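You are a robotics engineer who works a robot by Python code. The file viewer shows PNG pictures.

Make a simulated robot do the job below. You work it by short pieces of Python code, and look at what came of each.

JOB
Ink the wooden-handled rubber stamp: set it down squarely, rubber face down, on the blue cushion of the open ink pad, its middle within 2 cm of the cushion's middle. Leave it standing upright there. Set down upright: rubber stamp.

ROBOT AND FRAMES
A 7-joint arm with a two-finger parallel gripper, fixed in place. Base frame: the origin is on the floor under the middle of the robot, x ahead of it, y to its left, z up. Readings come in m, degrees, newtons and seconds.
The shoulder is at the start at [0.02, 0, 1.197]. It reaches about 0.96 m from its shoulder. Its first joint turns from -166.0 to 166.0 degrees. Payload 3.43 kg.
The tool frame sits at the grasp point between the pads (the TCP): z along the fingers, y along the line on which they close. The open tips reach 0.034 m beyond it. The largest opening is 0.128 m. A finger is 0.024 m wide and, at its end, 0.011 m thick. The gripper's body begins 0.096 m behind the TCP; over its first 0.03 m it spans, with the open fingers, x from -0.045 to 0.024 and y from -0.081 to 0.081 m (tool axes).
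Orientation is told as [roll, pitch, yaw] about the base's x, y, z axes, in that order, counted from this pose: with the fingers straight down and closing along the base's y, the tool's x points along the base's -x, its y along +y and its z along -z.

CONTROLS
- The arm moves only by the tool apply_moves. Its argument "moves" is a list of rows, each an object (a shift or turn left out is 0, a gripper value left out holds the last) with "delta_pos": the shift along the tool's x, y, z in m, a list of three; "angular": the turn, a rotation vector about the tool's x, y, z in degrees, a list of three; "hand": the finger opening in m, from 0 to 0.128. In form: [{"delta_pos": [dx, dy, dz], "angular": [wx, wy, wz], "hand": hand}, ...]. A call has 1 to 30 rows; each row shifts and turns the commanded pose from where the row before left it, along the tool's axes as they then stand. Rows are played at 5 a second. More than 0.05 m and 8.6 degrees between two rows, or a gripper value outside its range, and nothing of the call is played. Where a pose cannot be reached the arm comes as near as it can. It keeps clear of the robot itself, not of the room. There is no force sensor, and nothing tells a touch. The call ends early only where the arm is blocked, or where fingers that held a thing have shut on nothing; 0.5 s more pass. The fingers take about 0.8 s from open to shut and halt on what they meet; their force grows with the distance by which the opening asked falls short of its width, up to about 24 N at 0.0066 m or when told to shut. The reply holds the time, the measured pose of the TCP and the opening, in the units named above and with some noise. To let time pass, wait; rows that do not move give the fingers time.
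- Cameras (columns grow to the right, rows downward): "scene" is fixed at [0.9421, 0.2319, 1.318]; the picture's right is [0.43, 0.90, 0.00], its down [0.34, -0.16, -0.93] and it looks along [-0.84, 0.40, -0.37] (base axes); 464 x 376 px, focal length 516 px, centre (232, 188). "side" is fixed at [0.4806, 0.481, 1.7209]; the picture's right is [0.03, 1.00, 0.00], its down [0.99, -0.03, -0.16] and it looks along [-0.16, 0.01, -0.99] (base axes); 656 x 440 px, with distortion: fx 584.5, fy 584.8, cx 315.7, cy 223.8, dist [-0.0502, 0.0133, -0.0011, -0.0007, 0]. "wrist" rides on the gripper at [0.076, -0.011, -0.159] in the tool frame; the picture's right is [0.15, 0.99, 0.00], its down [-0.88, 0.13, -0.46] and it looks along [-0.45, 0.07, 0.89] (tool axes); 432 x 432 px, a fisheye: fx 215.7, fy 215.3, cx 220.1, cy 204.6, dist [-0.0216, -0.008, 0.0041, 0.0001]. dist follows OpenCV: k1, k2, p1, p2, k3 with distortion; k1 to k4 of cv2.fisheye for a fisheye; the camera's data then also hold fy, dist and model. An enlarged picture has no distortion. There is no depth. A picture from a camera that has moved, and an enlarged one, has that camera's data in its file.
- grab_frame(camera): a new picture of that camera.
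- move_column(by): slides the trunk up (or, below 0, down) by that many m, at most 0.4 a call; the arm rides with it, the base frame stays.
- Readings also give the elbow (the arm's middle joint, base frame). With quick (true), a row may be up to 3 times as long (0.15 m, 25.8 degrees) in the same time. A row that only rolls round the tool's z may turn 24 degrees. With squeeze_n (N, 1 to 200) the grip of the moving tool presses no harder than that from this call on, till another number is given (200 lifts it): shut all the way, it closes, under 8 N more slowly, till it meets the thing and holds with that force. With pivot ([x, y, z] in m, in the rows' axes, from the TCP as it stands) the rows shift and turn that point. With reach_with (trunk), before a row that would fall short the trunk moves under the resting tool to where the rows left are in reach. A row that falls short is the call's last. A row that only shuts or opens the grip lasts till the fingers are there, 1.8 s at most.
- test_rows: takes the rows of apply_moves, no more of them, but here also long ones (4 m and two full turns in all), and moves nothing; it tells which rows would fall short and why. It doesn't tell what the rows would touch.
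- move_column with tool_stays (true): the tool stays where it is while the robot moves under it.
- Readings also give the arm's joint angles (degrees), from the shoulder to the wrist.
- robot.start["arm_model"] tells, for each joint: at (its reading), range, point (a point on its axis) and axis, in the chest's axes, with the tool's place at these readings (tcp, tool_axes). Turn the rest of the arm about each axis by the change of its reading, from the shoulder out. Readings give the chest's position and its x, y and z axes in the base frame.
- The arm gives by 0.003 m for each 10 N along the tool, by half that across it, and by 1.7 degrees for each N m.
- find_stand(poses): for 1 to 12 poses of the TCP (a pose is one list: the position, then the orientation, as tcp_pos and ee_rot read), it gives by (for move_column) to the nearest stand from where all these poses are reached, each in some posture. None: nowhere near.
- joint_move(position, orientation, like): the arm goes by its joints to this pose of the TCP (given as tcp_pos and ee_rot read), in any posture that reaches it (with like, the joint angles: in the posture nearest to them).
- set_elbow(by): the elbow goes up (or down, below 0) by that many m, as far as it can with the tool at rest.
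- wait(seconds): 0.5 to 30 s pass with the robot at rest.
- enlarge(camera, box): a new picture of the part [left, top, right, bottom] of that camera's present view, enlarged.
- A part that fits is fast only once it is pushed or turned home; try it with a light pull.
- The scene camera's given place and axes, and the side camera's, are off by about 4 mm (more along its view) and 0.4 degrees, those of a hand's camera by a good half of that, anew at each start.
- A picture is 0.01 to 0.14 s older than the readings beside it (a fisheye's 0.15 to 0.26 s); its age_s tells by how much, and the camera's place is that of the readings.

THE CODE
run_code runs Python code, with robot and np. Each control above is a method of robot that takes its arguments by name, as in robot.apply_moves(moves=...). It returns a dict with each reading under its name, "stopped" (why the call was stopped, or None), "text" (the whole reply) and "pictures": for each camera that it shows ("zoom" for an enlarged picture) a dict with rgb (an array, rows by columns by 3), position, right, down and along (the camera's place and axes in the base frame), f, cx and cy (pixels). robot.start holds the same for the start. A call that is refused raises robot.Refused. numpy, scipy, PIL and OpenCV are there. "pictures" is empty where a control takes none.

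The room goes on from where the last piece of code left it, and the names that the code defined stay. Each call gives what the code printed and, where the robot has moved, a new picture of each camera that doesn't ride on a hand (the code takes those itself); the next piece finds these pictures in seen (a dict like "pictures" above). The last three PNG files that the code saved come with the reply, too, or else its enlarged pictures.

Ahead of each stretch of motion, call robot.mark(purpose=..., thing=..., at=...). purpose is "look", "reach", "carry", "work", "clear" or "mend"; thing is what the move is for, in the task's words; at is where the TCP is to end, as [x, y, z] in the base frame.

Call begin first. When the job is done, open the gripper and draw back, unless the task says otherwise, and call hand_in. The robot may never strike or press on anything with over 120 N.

Request:
begin()

```text
The code runs in /workdir/runs/start0.
time_s: 0.0
tcp_pos: [0.246, 0.3918, 1.1695]
ee_rot: [-0.1, 0.0, 0.0]
finger_gap: 0.128
joint angles: [-51.1, 14.0, 10.3, 101.6, -2.7, 64.7, 62.3]
elbow: [0.0921, 0.0975, 1.5385]
trunk travel left (down, up): [-0.26, 0.064]
chest position: [-0.0, -0.0008, 1.1974]
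chest axes: [[1.0, -0.0002, 0.0], [0.0002, 1.0, 0.0], [0.0, 0.0, 1.0]]
at 0 s; pictures: scene, side
```

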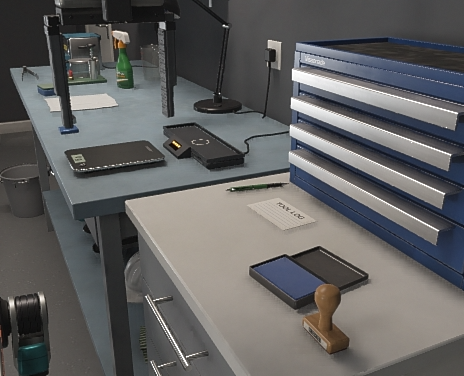

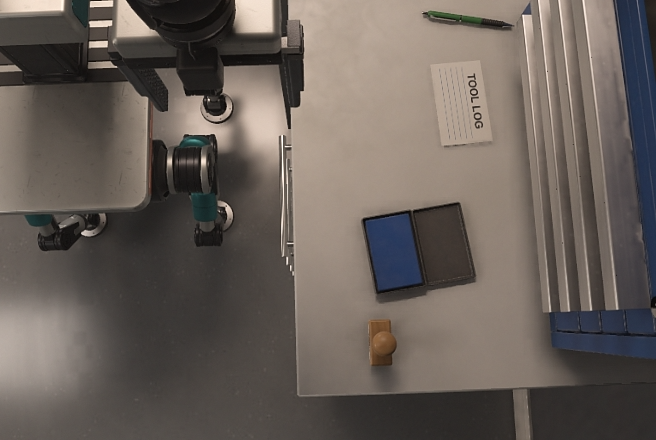

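```python
from PIL import Image
s=robot.start
print({k:v for k,v in s.items() if k not in('pictures','text')})
for k,p in s['pictures'].items():
    print(k,{a:b for a,b in p.items() if a!='rgb'})
z1=robot.enlarge(camera='scene',box=[285,270,375,360])['pictures']['zoom']
z2=robot.enlarge(camera='side',box=[340,300,425,385])['pictures']['zoom']
for z,n in((z1,'a'),(z2,'b')):
    print({a:b for a,b in z.items() if a!='rgb'},z['rgb'].shape)
    Image.fromarray(z['rgb']).save(n+'.png')
w=robot.grab_frame(camera='wrist')['pictures']['wrist']
print({a:b for a,b in w.items() if a!='rgb'})
Image.fromarray(w['rgb']).save('c.png')
```

```text
{'stopped': None, 'time_s': 0.0, 'tcp_pos': [0.246, 0.3918, 1.1695], 'ee_rot': [-0.1, 0.0, 0.0], 'finger_gap': 0.128, 'joint angles': [-51.1, 14.0, 10.3, 101.6, -2.7, 64.7, 62.3], 'elbow': [0.0921, 0.0975, 1.5385], 'trunk travel left (down, up)': [-0.26, 0.064], 'chest position': [-0.0, -0.0008, 1.1974], 'chest axes': [[1.0, -0.0002, 0.0], [0.0002, 1.0, 0.0], [0.0, 0.0, 1.0]], 'arm_model': {'at': [-51.14, 14.0, 10.32, 101.58, -2.74, 64.66, 62.34], 'range': [[-164.0, 164.0], [-84.0, 118.0], [-147.0, 147.0], [2.0, 147.0], [-164.0, 164.0], [-115.0, 115.0], [-172.0, 172.0]], 'point': [[0.02, 0.0, -0.15], [0.02, 0.0, 0.0], [0.0364, 0.0203, 0.1048], [0.0912, 0.0986, 0.3407], [0.1469, 0.2011, 0.3253], [0.2468, 0.3916, 0.2235], [0.2468, 0.3916, 0.1535]], 'axis': [[0.0, 0.0, -1.0], [-0.7787, 0.6275, 0.0], [0.1518, 0.1884, 0.9703], [-0.8751, 0.482, 0.0433], [0.4197, 0.8004, -0.428], [-0.8856, 0.4644, 0.0001], [0.0, 0.0001, -1.0]], 'slides': [False, False, False, False, False, False, False], 'tcp': [0.2468, 0.3916, -0.0275], 'tool_axes': [[-1.0, 0.0001, 0.0], [0.0001, 1.0, 0.0001], [0.0, 0.0001, -1.0]]}}
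scene {'position': array([0.9421, 0.2319, 1.318 ]), 'right': array([0.4268, 0.9044, 0.    ]), 'down': array([ 0.3385, -0.1597, -0.9273]), 'along': array([-0.8386,  0.3958, -0.3743]), 'f': 516.5, 'cx': 232.0, 'cy': 188.0, 'age_s': 0.032}
wrist {'position': array([0.1708, 0.3805, 1.3294]), 'right': array([-1.464e-01,  9.893e-01, -7.000e-04]), 'down': array([0.8805, 0.1306, 0.4557]), 'along': array([ 0.4509,  0.066 , -0.8901]), 'f': 215.7, 'cx': 220.1, 'cy': 204.6, 'fy': 215.3, 'dist': array([-0.0216, -0.008 ,  0.0041,  0.0001]), 'model': 'fisheye', 'age_s': 0.194}
side {'position': array([0.4806, 0.481 , 1.7209]), 'right': array([0.0322, 0.9995, 0.    ]), 'down': array([ 0.9861, -0.0318, -0.163 ]), 'along': array([-0.163 ,  0.0053, -0.9866]), 'f': 584.5, 'cx': 315.7, 'cy': 223.8, 'fy': 584.8, 'dist': array([-0.0502,  0.0133, -0.0011, -0.0007,  0.    ]), 'model': 'radial', 'age_s': 0.051}
{'position': array([0.9421, 0.2319, 1.318 ]), 'right': array([0.4268, 0.9044, 0.    ]), 'down': array([ 0.3385, -0.1597, -0.9273]), 'along': array([-0.8386,  0.3958, -0.3743]), 'f': 2157.9, 'cx': -177.4, 'cy': -342.6, 'age_s': 0.032} (376, 464, 3)
{'position': array([0.4806, 0.481 , 1.7209]), 'right': array([0.0322, 0.9995, 0.    ]), 'down': array([ 0.9861, -0.0318, -0.163 ]), 'along': array([-0.163 ,  0.0053, -0.9866]), 'f': 3019.6, 'cx': -19.3, 'cy': -394.3, 'age_s': 0.051} (444, 656, 3)
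{'position': array([0.1708, 0.3805, 1.3294]), 'right': array([-1.464e-01,  9.893e-01, -7.000e-04]), 'down': array([0.8805, 0.1306, 0.4557]), 'along': array([ 0.4509,  0.066 , -0.8901]), 'f': 215.7, 'cx': 220.1, 'cy': 204.6, 'fy': 215.3, 'dist': array([-0.0216, -0.008 ,  0.0041,  0.0001]), 'model': 'fisheye', 'age_s': 0.194}
at 0 s; pictures: a.png, b.png, c.png
```

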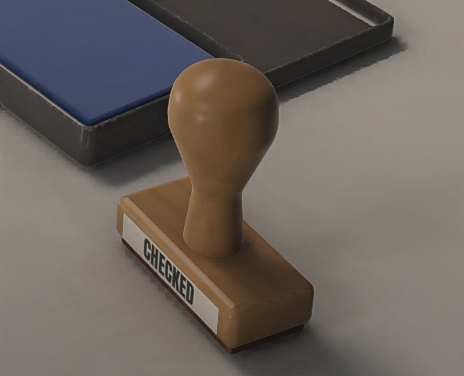

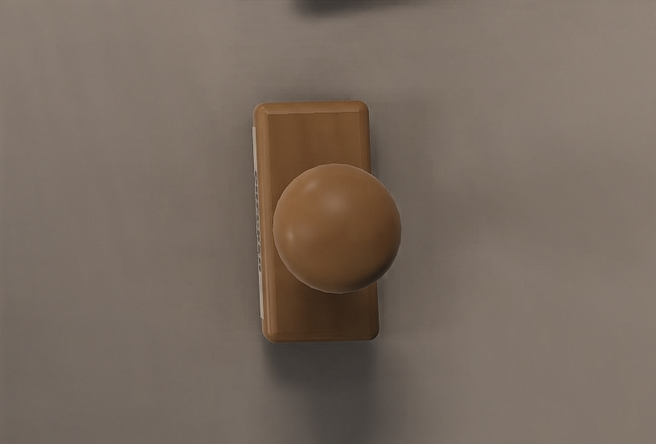

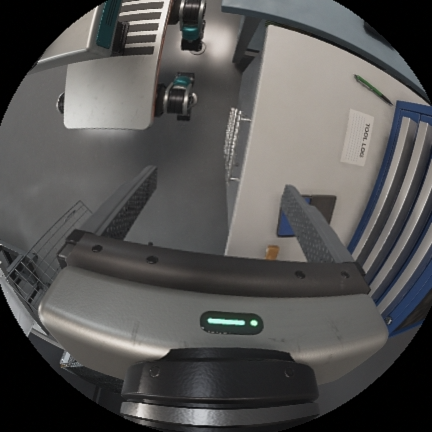

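```python
z3=robot.enlarge(camera='scene',box=[240,225,376,335])['pictures']['zoom']
z4=robot.enlarge(camera='side',box=[345,195,495,305])['pictures']['zoom']
def sv(z,n,k=2):
    im=Image.fromarray(z['rgb']); im.resize((im.width*k,im.height*k),Image.LANCZOS).save(n+'.png')
for z,n in((z3,'a'),(z4,'b')):
    print({a:b for a,b in z.items() if a!='rgb'},z['rgb'].shape)
    sv(z,n)
sv(z1,'c')
```

```text
{'position': array([0.9421, 0.2319, 1.318 ]), 'right': array([0.4268, 0.9044, 0.    ]), 'down': array([ 0.3385, -0.1597, -0.9273]), 'along': array([-0.8386,  0.3958, -0.3743]), 'f': 1762.3, 'cx': -27.3, 'cy': -125.9, 'age_s': 0.032} (376, 464, 3)
{'position': array([0.4806, 0.481 , 1.7209]), 'right': array([0.0322, 0.9995, 0.    ]), 'down': array([ 0.9861, -0.0318, -0.163 ]), 'along': array([-0.163 ,  0.0053, -0.9866]), 'f': 2345.4, 'cx': -93.2, 'cy': 115.6, 'age_s': 0.051} (444, 656, 3)
at 0 s; pictures: a.png, b.png, c.png
```

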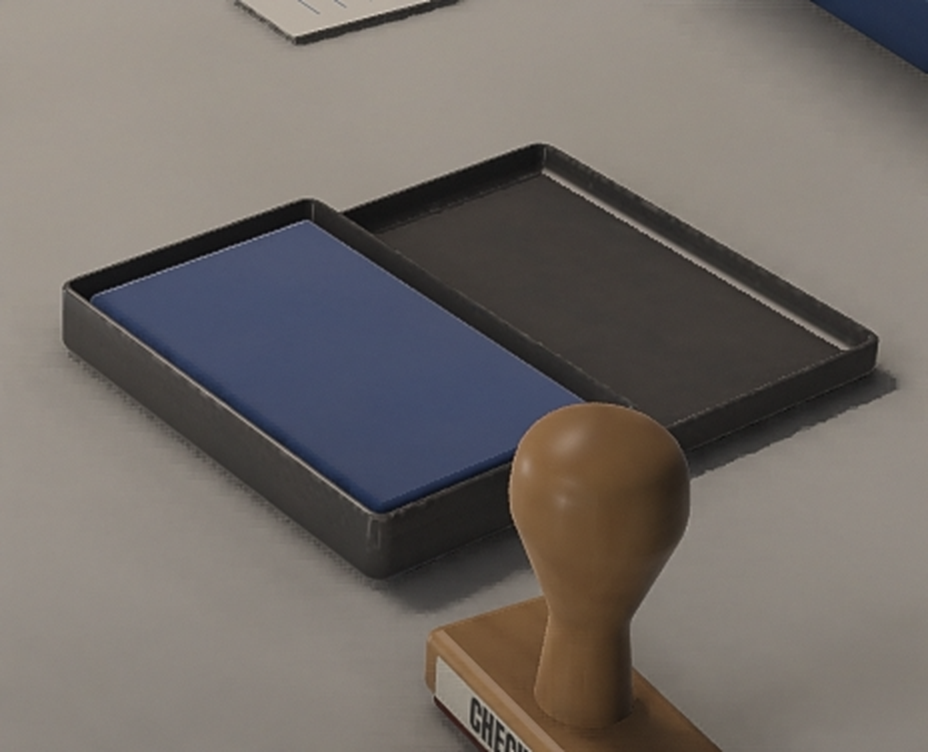

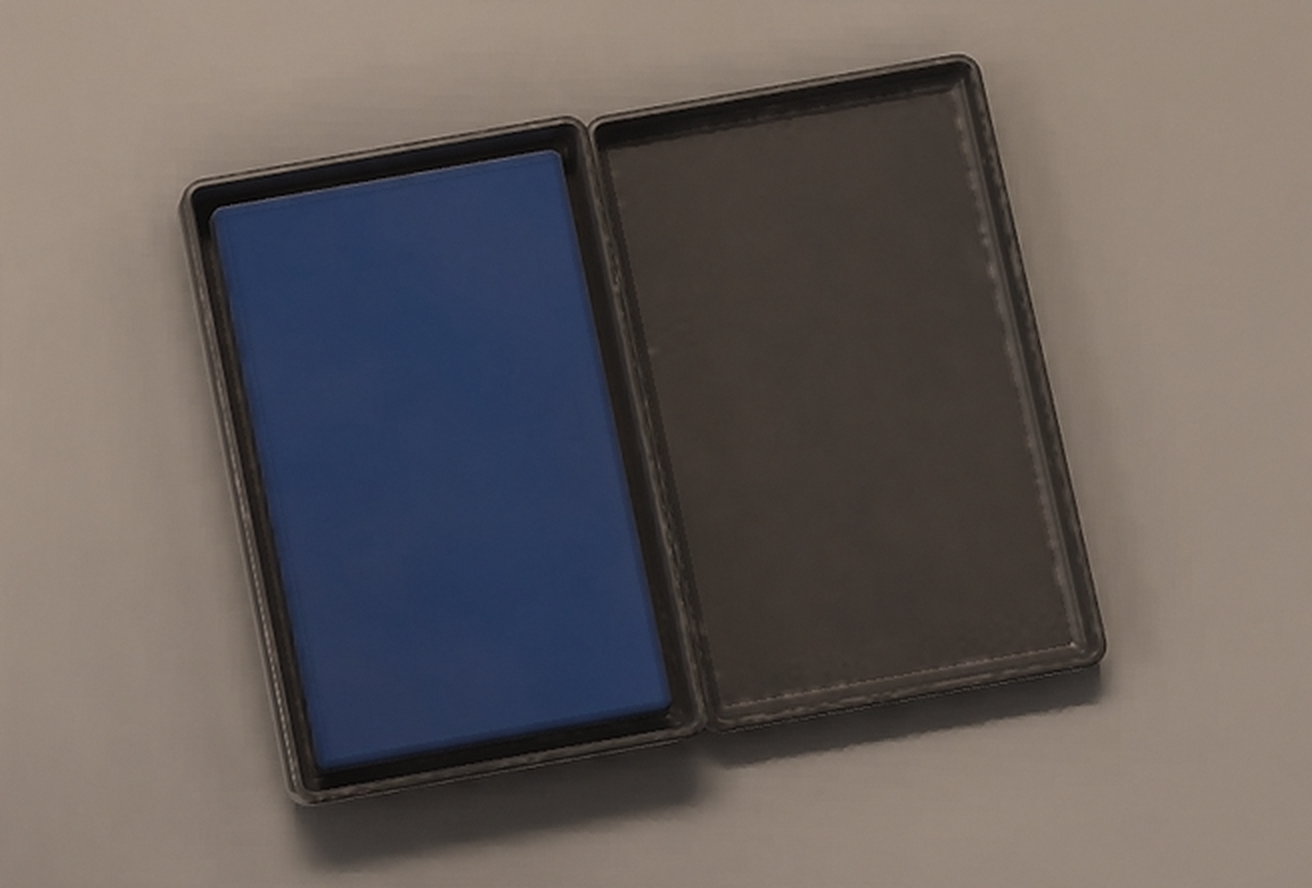

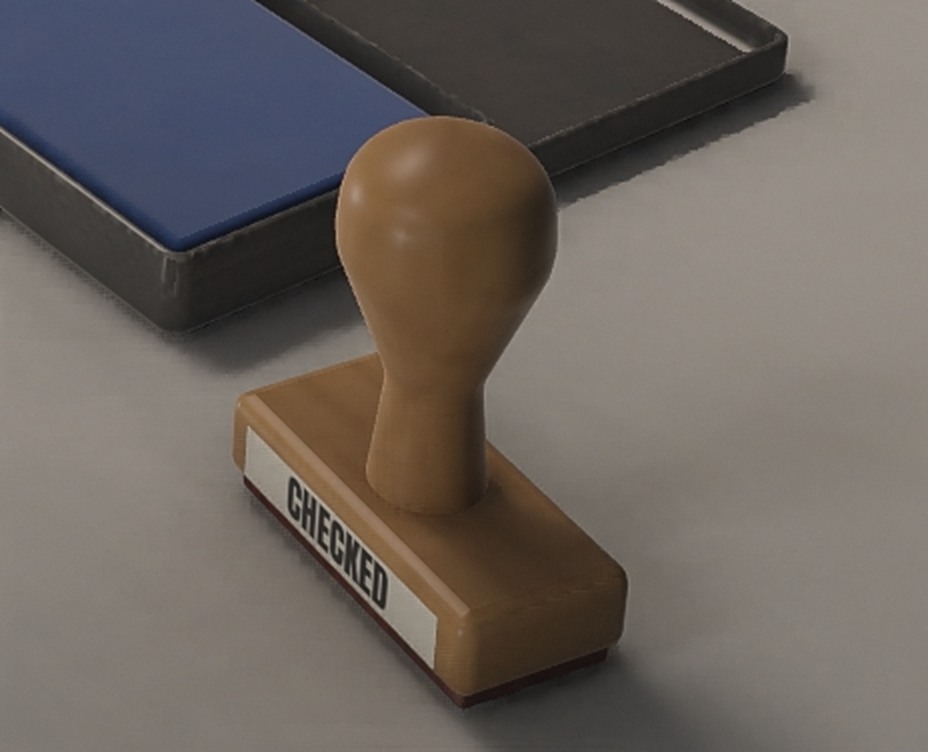

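```python
np.set_printoptions(precision=4,suppress=True)
def ray(c,u,v):
    d=c['along']+c['right']*(u-c['cx'])/c['f']+c['down']*(v-c['cy'])/c['f']
    return c['position'],d/np.linalg.norm(d)
def tri(*rs):
    A=np.zeros((3,3));b=np.zeros(3)
    for o,d in rs:
        M=np.eye(3)-np.outer(d,d);A+=M;b+=M@o
    p=np.linalg.solve(A,b)
    return p,[round(float(np.linalg.norm(np.cross(p-o,d))),4) for o,d in rs]
def onz(r,z):
    o,d=r;return o+d*(z-o[2])/d[2]
def proj(c,p):
    q=np.array(p)-c['position'];return np.array([c['cx']+c['f']*(q@c['right'])/(q@c['along']),c['cy']+c['f']*(q@c['down'])/(q@c['along'])])
for n,a,b in [('cush far-left',(90,297),(212,209)),('cush far right',(308,219),(559,149)),('cush near left',(380,505),(316,768)),('rim fl',(62,284),(186,185)),('rim fr',(310,198),(583,115)),('rim nl',(376,519),(298,803)),('lid fr',(542,142),(974,53)),('lid nr',(880,337),(1108,660))]:
    print(n,tri(ray(z3,a[0]/2,a[1]/2),ray(z4,b[0]/2,b[1]/2)))
for n,a,b in [('knob',(447,215),(337.5,228)),('top fl',(243,393),(261,104)),('top nl',(467,614),(271,338)),('top nr',(625,572),(378,336))]:
    print(n,tri(ray(z1,a[0]/2,a[1]/2),ray(z2,*b)))
```

```text
cush far-left (array([0.3442, 0.5525, 0.9135]), [0.0028, 0.0028])
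cush far right (array([0.3355, 0.6136, 0.914 ]), [0.0028, 0.0028])
cush near left (array([0.442 , 0.5662, 0.9152]), [0.0022, 0.0022])
rim fl (array([0.3402, 0.5478, 0.9159]), [0.003, 0.003])
rim fr (array([0.3298, 0.6177, 0.9157]), [0.003, 0.003])
rim nl (array([0.4477, 0.5623, 0.9166]), [0.0027, 0.0027])
lid fr (array([0.3198, 0.6888, 0.9092]), [0.0027, 0.0027])
lid nr (array([0.4273, 0.704 , 0.91  ]), [0.0026, 0.0026])
knob (array([0.5121, 0.5659, 0.9628]), [0.0022, 0.0022])
top fl (array([0.4817, 0.5531, 0.9158]), [0.002, 0.002])
top nl (array([0.5414, 0.5525, 0.9176]), [0.0022, 0.0022])
top nr (array([0.5418, 0.5803, 0.9158]), [0.0024, 0.0024])
at 0 s; pictures: none, as the robot has not moved
```

```python
from scipy.spatial.transform import Rotation as Rot, Slerp
import cv2
def zat(r,xy):
    o,d=r;t=((np.array(xy)-o[:2])@d[:2])/(d[:2]@d[:2]);return o+d*t
print('pad bottom',zat(ray(z3,376/2,579/2),[0.4477,0.5623]),zat(ray(z3,63/2,345/2),[0.3402,0.5478]))
print('rubber bottom',zat(ray(z1,465/2,709/2),[0.5405,0.5535]),zat(ray(z1,607/2,659/2),[0.5405,0.579]))
C=[onz(ray(z4,u/2,v/2),0.9145) for u,v in[(211,208),(560,148),(672,708),(315,770)]]
print(np.array(C),np.mean(C,0))
for a,b in((0,3),(1,2)): d=C[b]-C[a];print(np.degrees(np.arctan2(d[1],d[0])))
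S=[onz(ray(z2,u,v),0.917) for u,v in[(268,113),(359,111),(369,333),(277,335)]]
print(np.array(S),np.mean(S,0))
for a,b in((0,3),(1,2)): d=S[b]-S[a];print(np.degrees(np.arctan2(d[1],d[0])))
print('knob',onz(ray(z2,337.5,228),0.963),128/3019.6*((np.array([.512,.566,.963])-z2['position'])@z2['along']))
R0=np.diag([-1.,1,-1])
def Rof(rpy): return Rot.from_euler('xyz',rpy,degrees=True).as_matrix()@R0
def rows_from(p,R,poses):
    rows=[];p=np.array(p,float)
    for q,Q,h in poses:
        r={'delta_pos':(R.T@(q-p)).tolist(),'angular':Rot.from_matrix(R.T@Q).as_rotvec(degrees=True).tolist()}
        if h is not None:r['hand']=float(h)
        rows.append(r);p=q;R=Q
    return rows
def bez(P,t):
    P=[np.array(x,float) for x in P]
    while len(P)>1:P=[a*(1-t)+b*t for a,b in zip(P,P[1:])]
    return P[0]
def path(P,Ra,Rb,n,h=None,rs=(0,1)):
    ts=np.linspace(0,1,400);pts=np.array([bez(P,t) for t in ts])
    L=np.r_[0,np.cumsum(np.linalg.norm(np.diff(pts,axis=0),axis=1))];L/=L[-1]
    sl=Slerp([0,1],Rot.from_matrix([Ra,Rb]));out=[]
    for i in range(1,n+1):
        u=i/n;u=u*u*(3-2*u)
        out.append((bez(P,np.interp(u,L,ts)),sl(np.clip((u-rs[0])/(rs[1]-rs[0]),0,1)).as_matrix(),None if h is None else h[0]+(h[1]-h[0])*u))
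    return out
p0=np.array(s['tcp_pos']);Ra=Rof(s['ee_rot'])
pre=np.array([0.512,0.566,1.04])
rows=rows_from(p0,Ra,path([p0,[0.43,0.512,1.1695],[0.512,0.566,1.13],pre],Ra,Rof([0,0,0]),14,h=(0.128,0.075)))
print(robot.test_rows(moves=rows)['text'])
print(robot.find_stand(poses=[[0.512,0.566,0.96,0,0,0],[0.389,0.59,0.975,0,0,8]])['text'])
```

```text
pad bottom [0.4465 0.5605 0.9022] [0.339  0.5456 0.9003]
rubber bottom [0.5396 0.5523 0.8995] [0.5393 0.5776 0.8994]
[[0.3455 0.5547 0.9145]
 [0.3368 0.6162 0.9145]
 [0.4349 0.6297 0.9145]
 [0.4435 0.568  0.9145]] [0.3902 0.5922 0.9145]
7.723933337845008
7.845901672159282
[[0.4851 0.5564 0.917 ]
 [0.4854 0.5803 0.917 ]
 [0.5422 0.5799 0.917 ]
 [0.542  0.556  0.917 ]] [0.5137 0.5681 0.917 ]
-0.3810049465707167
-0.4010238596662205
knob [0.5133 0.5678 0.963 ] 0.03149880259637039
would fall short: row 9, 10, 11 (row 9: the arm is stretched; short by 0.008 m and 0.0 degrees; no clear posture reaches the last pose from here; it does with the tool turned by [30.0, 0.0, 0.0] degrees about the base axes; with reach_with the robot looks for a place from which the rows are in reach)
by: None
at 0 s; pictures: scene, side
```

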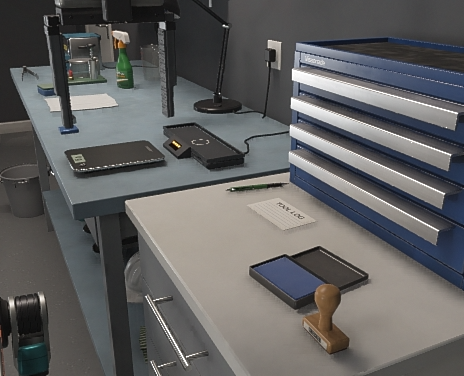

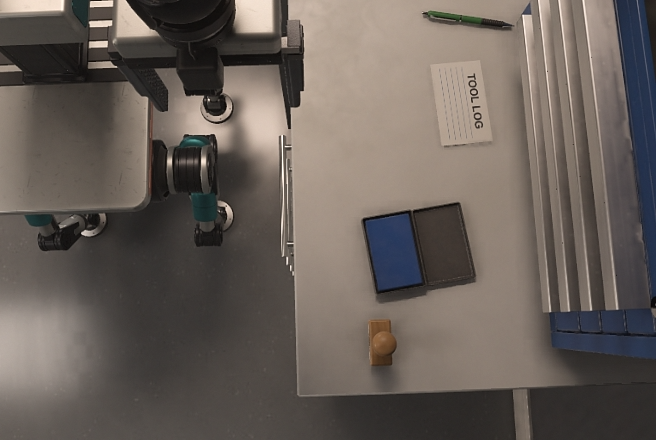

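```python
K=np.array([0.5125,0.5665,0.963]);T=np.array([0.3895,0.591,0.978])
for yaw in(30,45):
  for pit in(-20,-25,-30,-35):
    Rg=Rof([0,pit,yaw]);pre=K-0.085*Rg[:,2]
    ps=path([p0,p0*0.35+0.65*np.r_[pre[:2],p0[2]-0.03],pre-0.06*Rg[:,2],pre],Ra,Rg,14,h=(0.128,0.075))
    Rp=Rof([0,pit,yaw+8])
    ps+=[(K,Rg,None),(K+[0,0,0.05],Rg,None),(T+[0,0,.035],Rp,None),(T,Rp,None)]
    wr=K-0.251*Rg[:,2]
    print(yaw,pit,round(np.linalg.norm(wr-[0.02,0,1.197]),3),robot.test_rows(moves=rows_from(p0,Ra,ps))['text'])
```

```text
30 -20 0.67 every row is in reach
30 -25 0.651 every row is in reach
30 -30 0.634 every row is in reach
30 -35 0.617 every row is in reach
45 -20 0.665 every row is in reach
45 -25 0.645 every row is in reach
45 -30 0.626 every row is in reach
45 -35 0.608 every row is in reach
at 0 s; pictures: scene, side
```

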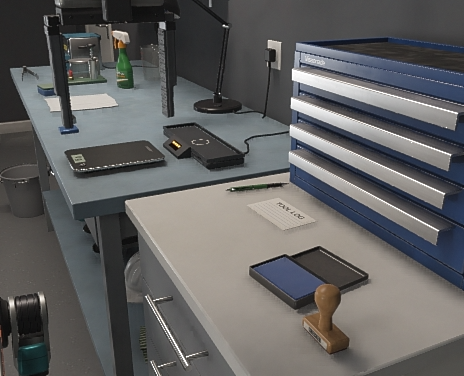

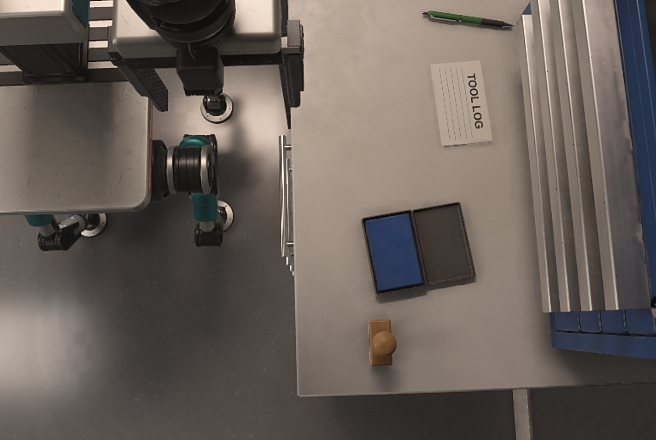

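```python
Rg=Rof([0,-25,30]);pre=K-0.075*Rg[:,2]
ps=path([p0,p0*0.35+0.65*np.r_[pre[:2],p0[2]-0.03],pre-0.06*Rg[:,2],pre],Ra,Rg,13,h=(0.128,0.07))
robot.mark(purpose='reach',thing='rubber stamp',at=K.tolist())
r=robot.apply_moves(moves=rows_from(p0,Ra,ps));print(r['text'],pre)
w=robot.grab_frame(camera='wrist')['pictures']['wrist'];sv(w,'a')
print(proj(w,K))
u,v=proj(w,K-[0,0,0.02])
z5=robot.enlarge(camera='wrist',box=[int(u-55),int(v-55),int(u+55),int(v+55)])['pictures']['zoom'];sv(z5,'b')
print({a:b for a,b in z5.items() if a!='rgb'},proj(z5,K)*2)
```

```text
time_s: 3.3
tcp_pos: [0.4874, 0.5496, 1.0323]
ee_rot: [0.1, -25.0, 30.2]
finger_gap: 0.0711
joint angles: [-49.0, 50.2, 6.9, 69.3, -23.2, 39.3, 37.5]
elbow: [0.2121, 0.23, 1.3984]
joints allow a turn about the tool's z of: [180.0, -230.0]
trunk travel left (down, up): [-0.26, 0.064]
chest position: [-0.0, -0.0008, 1.1974]
chest axes: [[1.0, 0.0, 0.0], [0.0, 1.0, 0.0], [0.0, 0.0, 1.0]] [0.4851 0.5507 1.031 ]
[222.2514 169.0824]
{'position': array([0.3748, 0.4713, 1.1453]), 'right': array([-0.6101,  0.7899, -0.0617]), 'down': array([0.4593, 0.4161, 0.7848]), 'along': array([ 0.6456,  0.4504, -0.6167]), 'f': 756.2, 'cx': 204.0, 'cy': 405.0, 'age_s': 0.183} [423.0844 560.9653]
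at 3 s; pictures: scene, side, a.png, b.png
```

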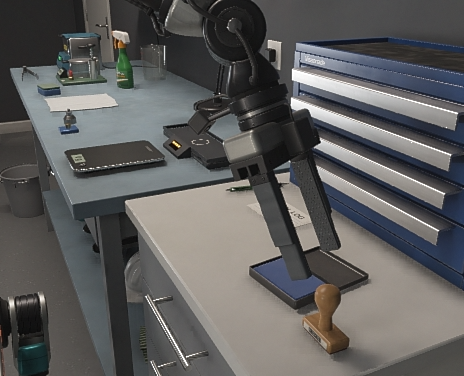

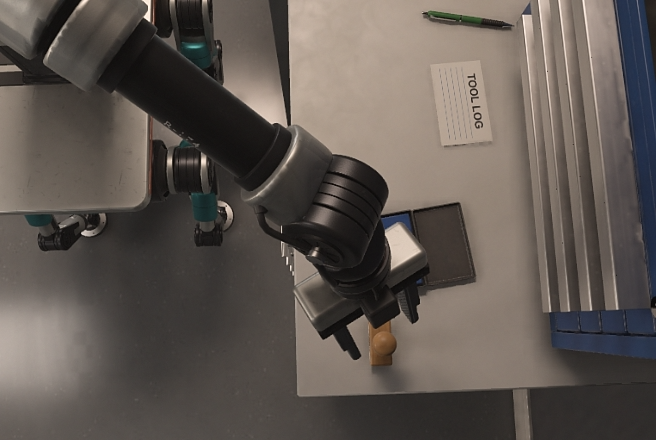

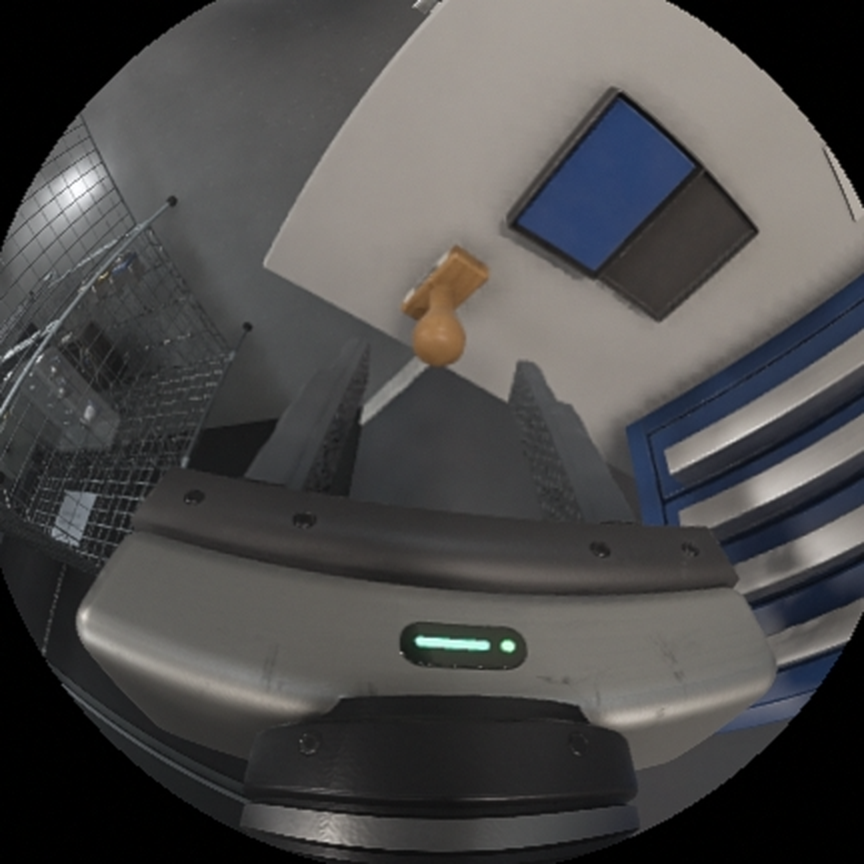

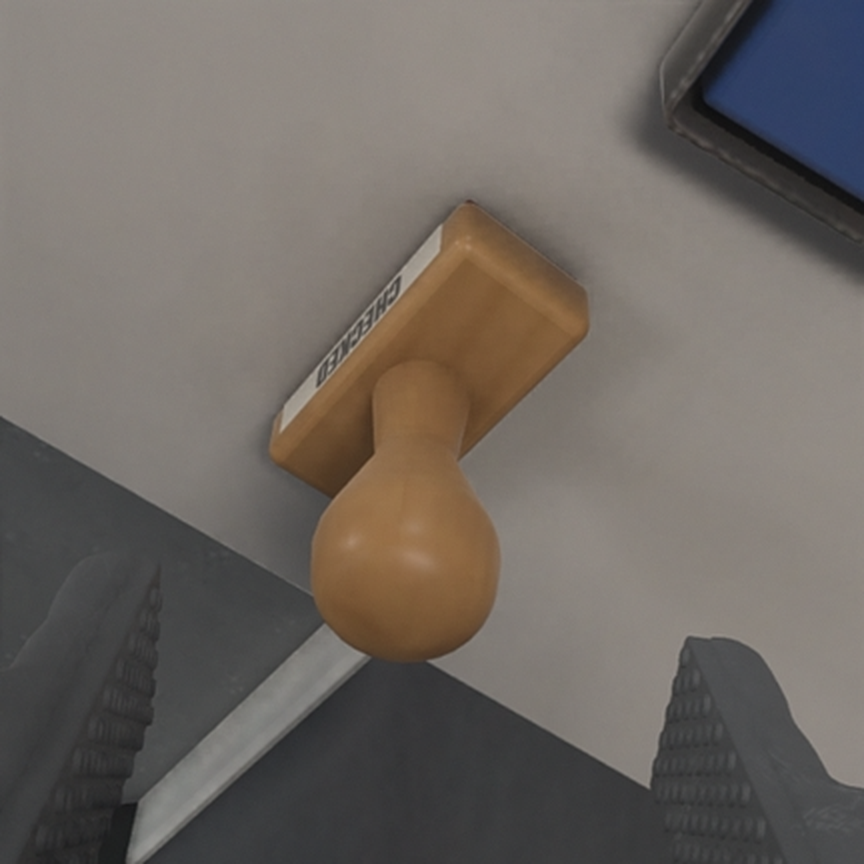

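```python
p=np.array(r['tcp_pos']);R=Rof(r['ee_rot'])
print(tri(ray(z5,405.5/2,567/2),ray(z1,447/2,215/2),ray(z2,337.5,228)))
print(tri(ray(z5,405.5/2,567/2),ray(z1,447/2,215/2)),tri(ray(z5,405.5/2,567/2),ray(z2,337.5,228)))
print(tri(ray(z5,465/2,243/2),ray(z1,243/2,393/2),ray(z2,261,104)))
z6=robot.enlarge(camera='scene',box=[260,220,380,320])['pictures']['zoom']
z7=robot.enlarge(camera='side',box=[320,290,440,375])['pictures']['zoom']
def over(z,n,pts,k=2):
    im=cv2.resize(z['rgb'],None,fx=k,fy=k,interpolation=cv2.INTER_CUBIC)
    for q in pts:
        u,v=proj(z,q)*k;cv2.circle(im,(int(u),int(v)),3,(255,0,0),-1)
    Image.fromarray(im).save(n+'.png')
g=r['finger_gap']/2
pts=[p+R@np.array([x,y,zz]) for x in(-.012,0,.012) for y in(-g,g) for zz in(0.034,0)]
over(z5,'a',pts);over(z6,'b',pts);over(z7,'c',pts)
```

```text
(array([0.5132, 0.565 , 0.9643]), [0.0012, 0.0023, 0.0027])
(array([0.5133, 0.5631, 0.9649]), [0.0009, 0.0009]) (array([0.5141, 0.5662, 0.9638]), [0.0017, 0.0017])
(array([0.484 , 0.5518, 0.9191]), [0.0021, 0.0026, 0.003])
at 3 s; pictures: a.png, b.png, c.png
```

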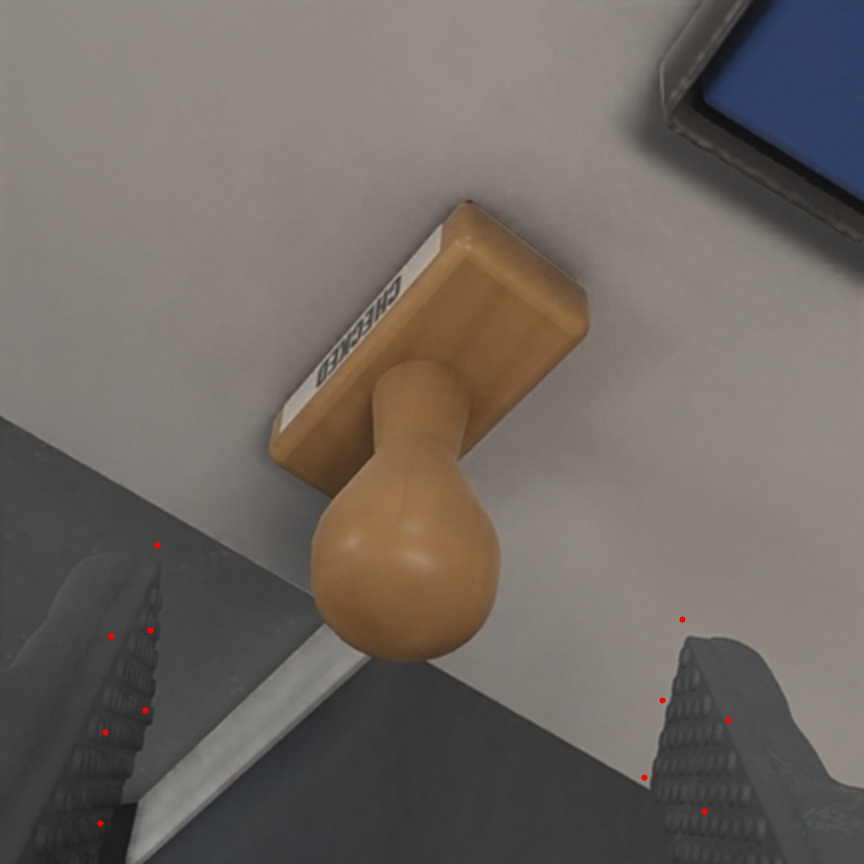

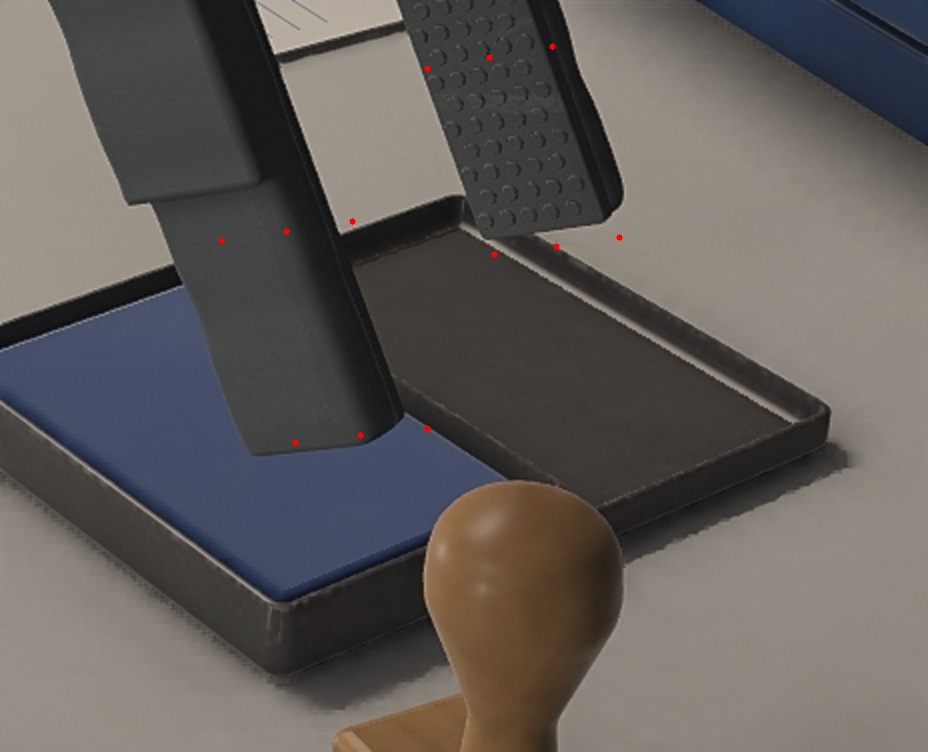

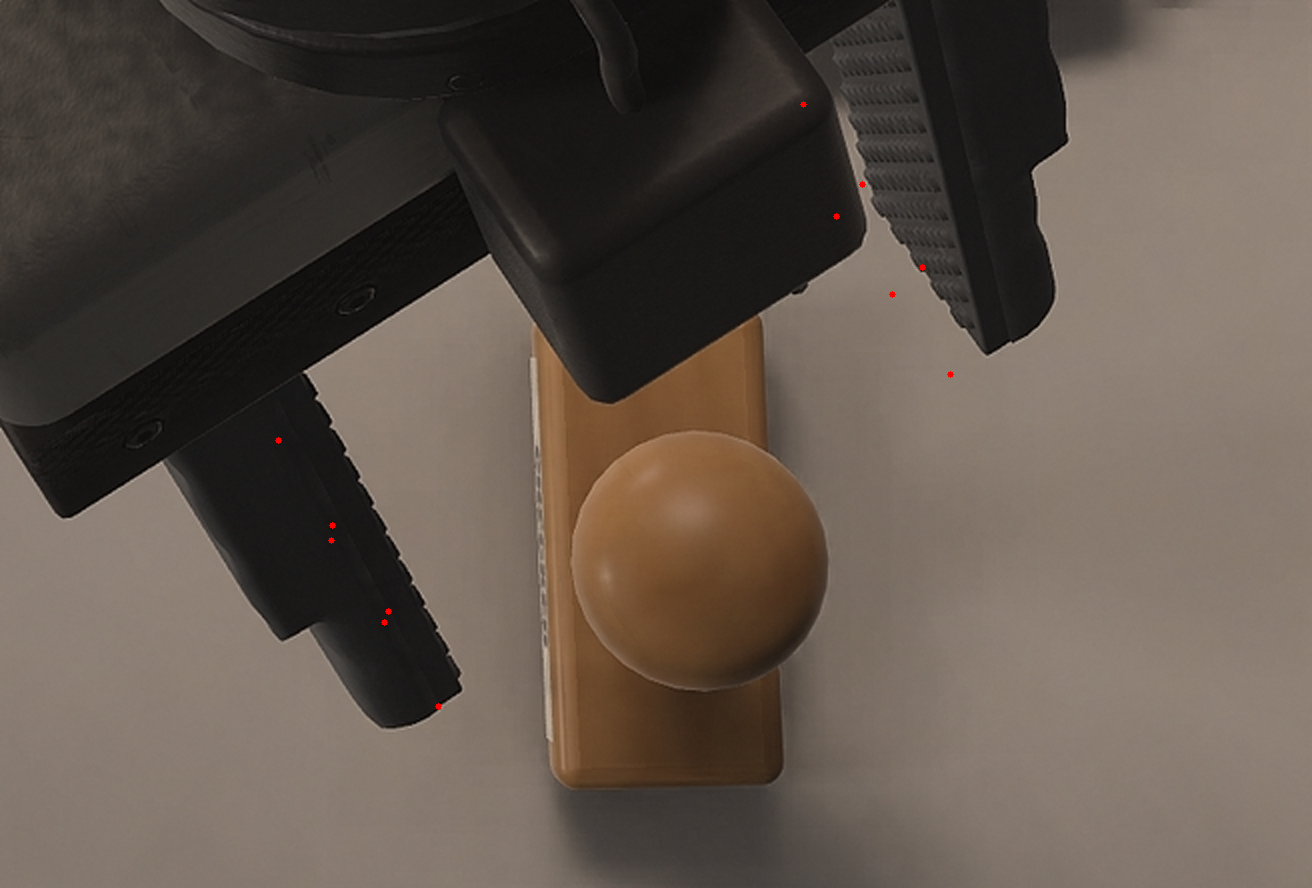

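```python
K=np.array([0.514,0.5635,0.9625])
G=K-0.002*Rg[:,2]
robot.mark(purpose='reach',thing='rubber stamp',at=G.tolist())
rows=rows_from(p,R,path([p,G],R,R,6,h=(0.07,0.055)))
rows+=[{},{'hand':0.0}]
r=robot.apply_moves(moves=rows);print(r['text'],G)
z8=robot.enlarge(camera='scene',box=[285,270,375,360])['pictures']['zoom'];sv(z8,'a')
z9=robot.enlarge(camera='wrist',box=[160,115,280,235])['pictures']['zoom'];sv(z9,'b')
```

```text
time_s: 5.5
tcp_pos: [0.5118, 0.5641, 0.9631]
ee_rot: [0.2, -25.1, 30.0]
finger_gap: 0.0299
joint angles: [-48.9, 60.5, 6.1, 61.2, -23.4, 36.7, 36.9]
elbow: [0.2359, 0.2502, 1.3461]
joints allow a turn about the tool's z of: [170.0, -230.0]
trunk travel left (down, up): [-0.26, 0.064]
chest position: [-0.0, -0.0008, 1.1974]
chest axes: [[1.0, 0.0, 0.0], [0.0, 1.0, 0.0], [0.0, 0.0, 1.0]] [0.5133 0.5631 0.9643]
at 6 s; pictures: scene, side, a.png, b.png
```

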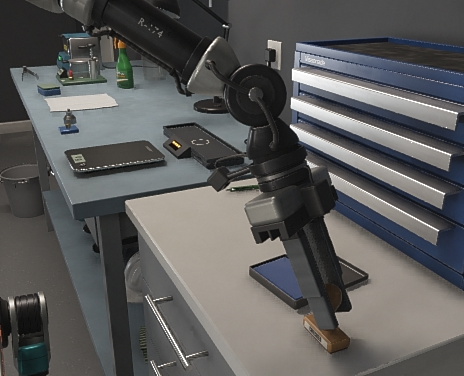

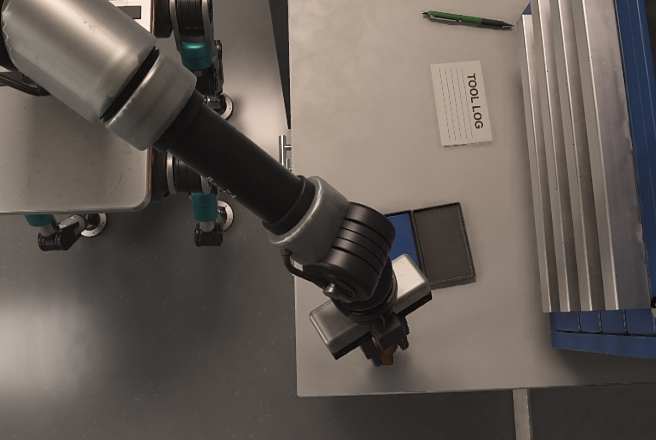

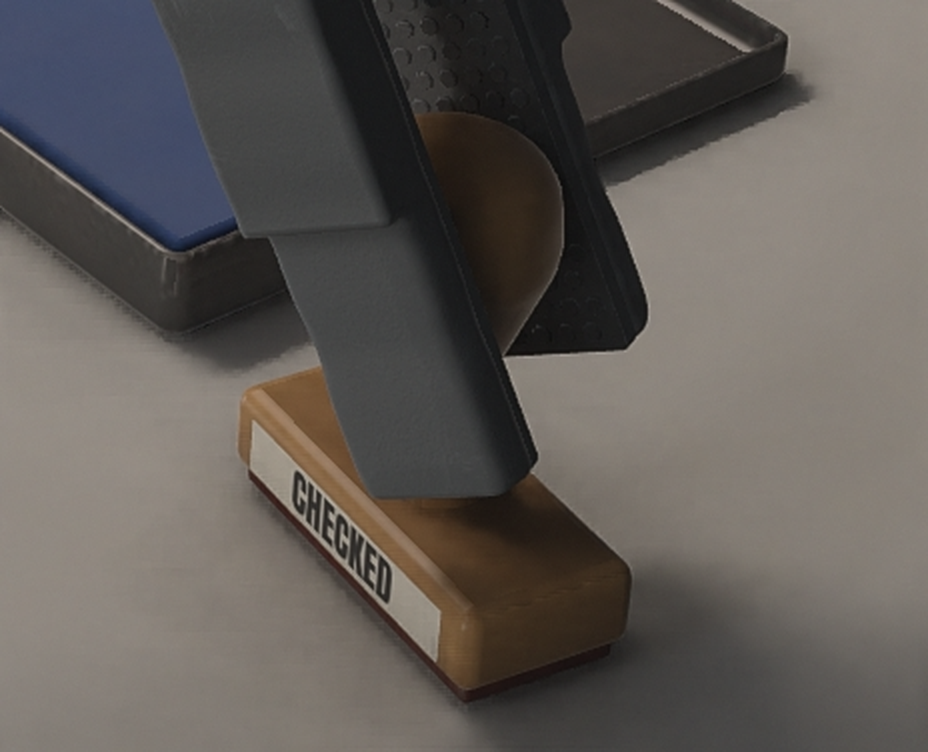

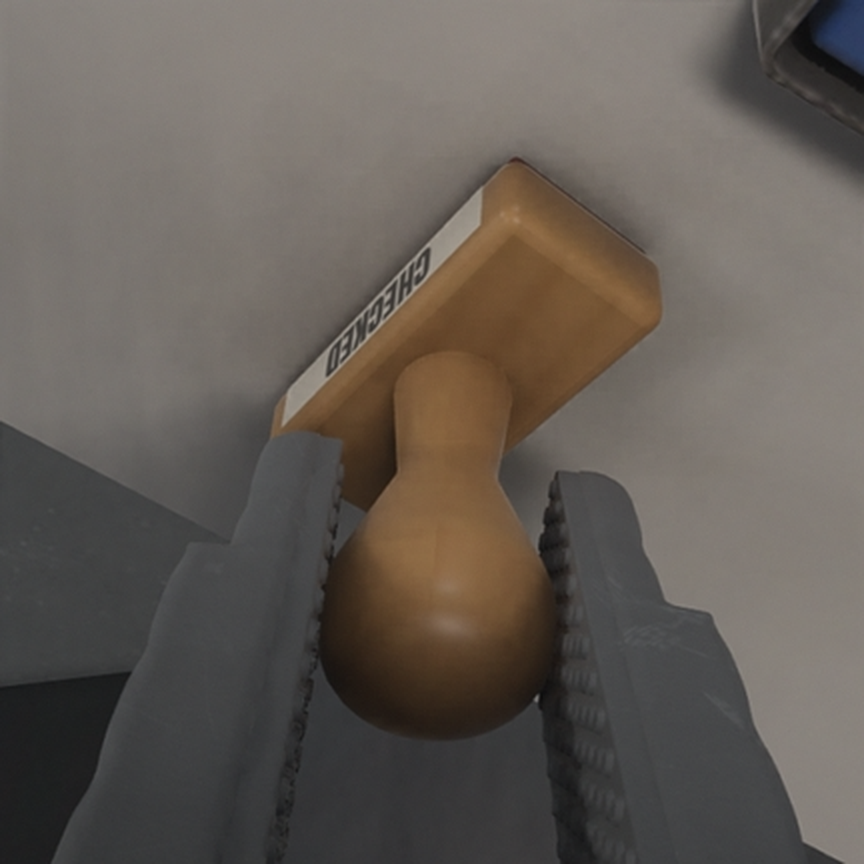

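```python
pg=np.array(r['tcp_pos']);R=Rof(r['ee_rot']);Rgm=R
T=np.array([0.3893,0.5867,pg[2]+0.0135])
Rp=Rot.from_euler('z',8.2,degrees=True).as_matrix()@R
H=T+[0,0,0.016]
robot.mark(purpose='carry',thing='rubber stamp',at=T.tolist())
r=robot.apply_moves(moves=rows_from(pg,R,path([pg,pg+[0,0,0.075],H+[0,0,0.05],H],R,Rp,12)));print(r['text'],H)
z10=robot.enlarge(camera='scene',box=[240,225,376,335])['pictures']['zoom'];sv(z10,'a')
z11=robot.enlarge(camera='wrist',box=[160,115,280,235])['pictures']['zoom'];sv(z11,'b')
z12=robot.enlarge(camera='wrist',box=[140,80,300,240])['pictures']['zoom'];sv(z12,'c')
```

```text
time_s: 8.3
tcp_pos: [0.389, 0.5877, 0.9922]
ee_rot: [0.0, -25.2, 38.3]
finger_gap: 0.03
joint angles: [-58.3, 49.1, 4.9, 78.8, -26.0, 31.0, 42.3]
elbow: [0.1734, 0.2539, 1.4067]
joints allow a turn about the tool's z of: [180.0, -240.0]
trunk travel left (down, up): [-0.26, 0.064]
chest position: [0.0001, -0.0008, 1.1974]
chest axes: [[1.0, 0.0, -0.0001], [0.0, 1.0, 0.0], [0.0001, 0.0, 1.0]] [0.3893 0.5867 0.9926]
at 8 s; pictures: scene, side, a.png, b.png, c.png
```

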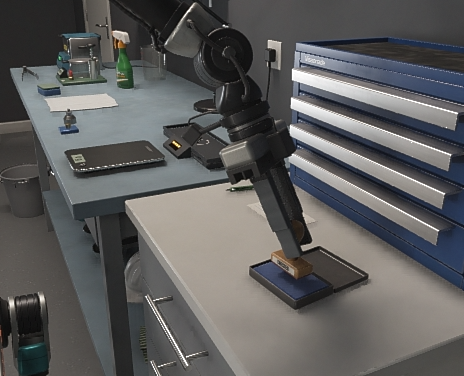

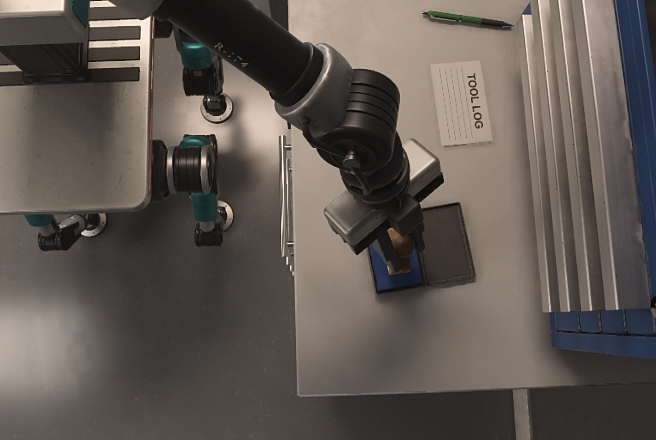

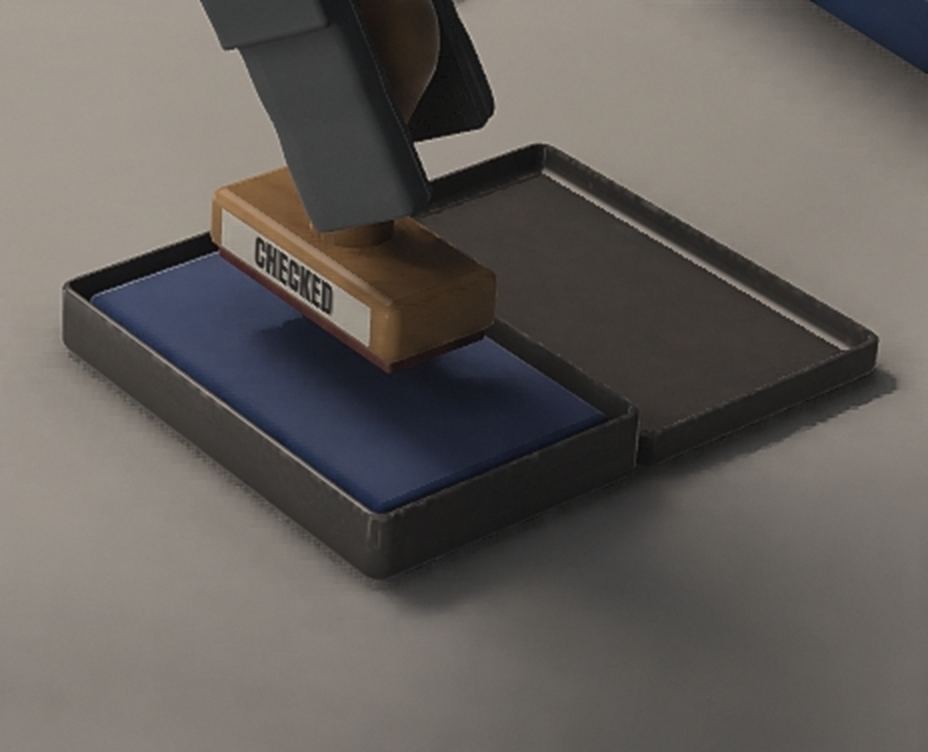

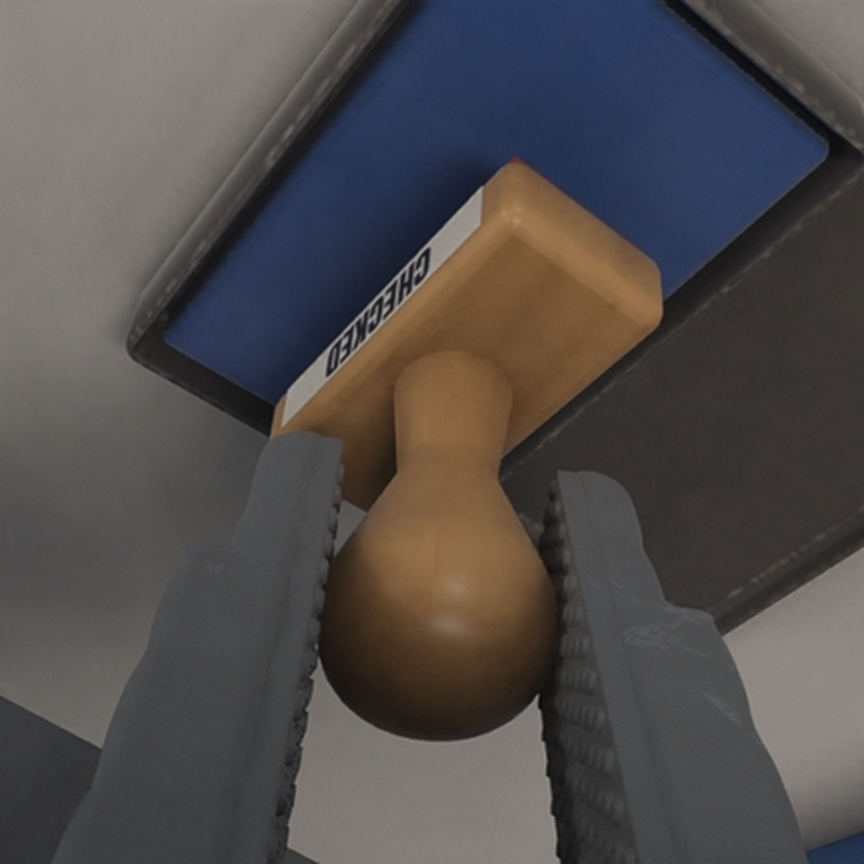

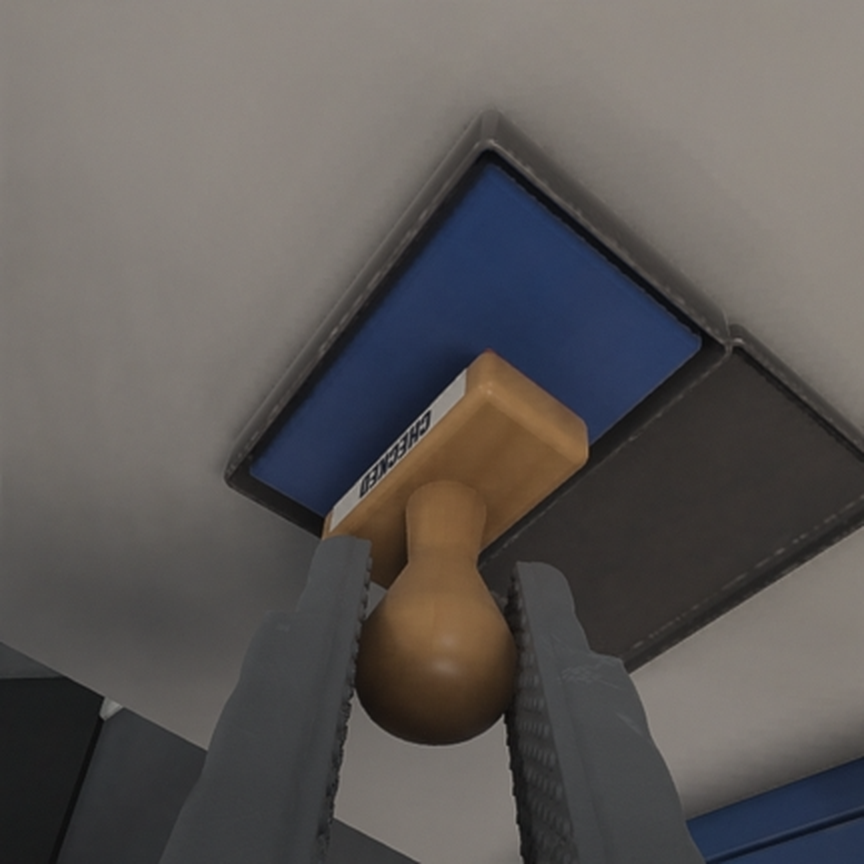

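```python
P={}
for n,a,b in [('cfl',(90,297),(492,163)),('cnl',(380,505),(248,469)),('cfr',(308,219),(704,343)),('rub fl',(219,256),(489,348)),('top fl',(217,193),(488,386))]:
    P[n]=tri(ray(z10,a[0]/2,a[1]/2),ray(z12,b[0]/2,b[1]/2));print(n,P[n])
zr=P['rub fl'][0][2];zc=np.mean([P[k][0][2] for k in('cfl','cnl','cfr')])
rb=[onz(ray(z10,u/2,v/2),zr) for u,v in[(219,256),(391,374),(484,337)]]
cu=[onz(ray(z10,u/2,v/2),zc) for u,v in[(90,297),(380,505),(606,416),(308,219)]]
print(np.array(rb),(rb[0]+rb[2])/2,np.array(cu),np.mean(cu,0))
```

```text
cfl (array([0.3461, 0.5502, 0.916 ]), [0.0018, 0.0018])
cnl (array([0.4409, 0.5653, 0.9155]), [0.0011, 0.0011])
cfr (array([0.3373, 0.6099, 0.9163]), [0.0007, 0.0007])
rub fl (array([0.3652, 0.5716, 0.9315]), [0.002, 0.002])
top fl (array([0.3642, 0.5709, 0.9465]), [0.0017, 0.0017])
[[0.3663 0.569  0.9315]
 [0.4225 0.5774 0.9315]
 [0.4186 0.6024 0.9315]] [0.3925 0.5857 0.9315] [[0.3465 0.5482 0.9159]
 [0.442  0.5636 0.9159]
 [0.4344 0.623  0.9159]
 [0.3372 0.6092 0.9159]] [0.39   0.586  0.9159]
at 8 s; pictures: none, as the robot has not moved
```

```python
p=np.array(r['tcp_pos']);R=Rof(r['ee_rot'])
T=p+[-0.0015,0,-0.0168]
robot.mark(purpose='carry',thing='rubber stamp',at=T.tolist())
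r=robot.apply_moves(moves=rows_from(p,R,path([p,T+[0,0,0.009],T],R,R,5)));print(r['text'],T)
z13=robot.enlarge(camera='scene',box=[240,225,376,335])['pictures']['zoom'];sv(z13,'a')
z14=robot.enlarge(camera='wrist',box=[160,115,280,235])['pictures']['zoom'];sv(z14,'b')
print([proj(z13,q+[-0.0015,0,-0.0168])*2 for q in rb])
```

```text
time_s: 9.4
tcp_pos: [0.3877, 0.5857, 0.9782]
ee_rot: [0.0, -25.4, 38.2]
finger_gap: 0.03
joint angles: [-58.8, 50.4, 4.1, 79.2, -26.3, 29.5, 43.2]
elbow: [0.1736, 0.2563, 1.3999]
joints allow a turn about the tool's z of: [180.0, -240.0]
trunk travel left (down, up): [-0.26, 0.064]
chest position: [-0.0001, -0.0011, 1.1974]
chest axes: [[1.0, 0.0, 0.0002], [0.0, 1.0, 0.0003], [-0.0002, -0.0003, 1.0]] [0.3875 0.5877 0.9754]
[array([213.5836, 320.1718]), array([383.4699, 440.8223]), array([475.6628, 403.0113])]
at 9 s; pictures: scene, side, a.png, b.png
```

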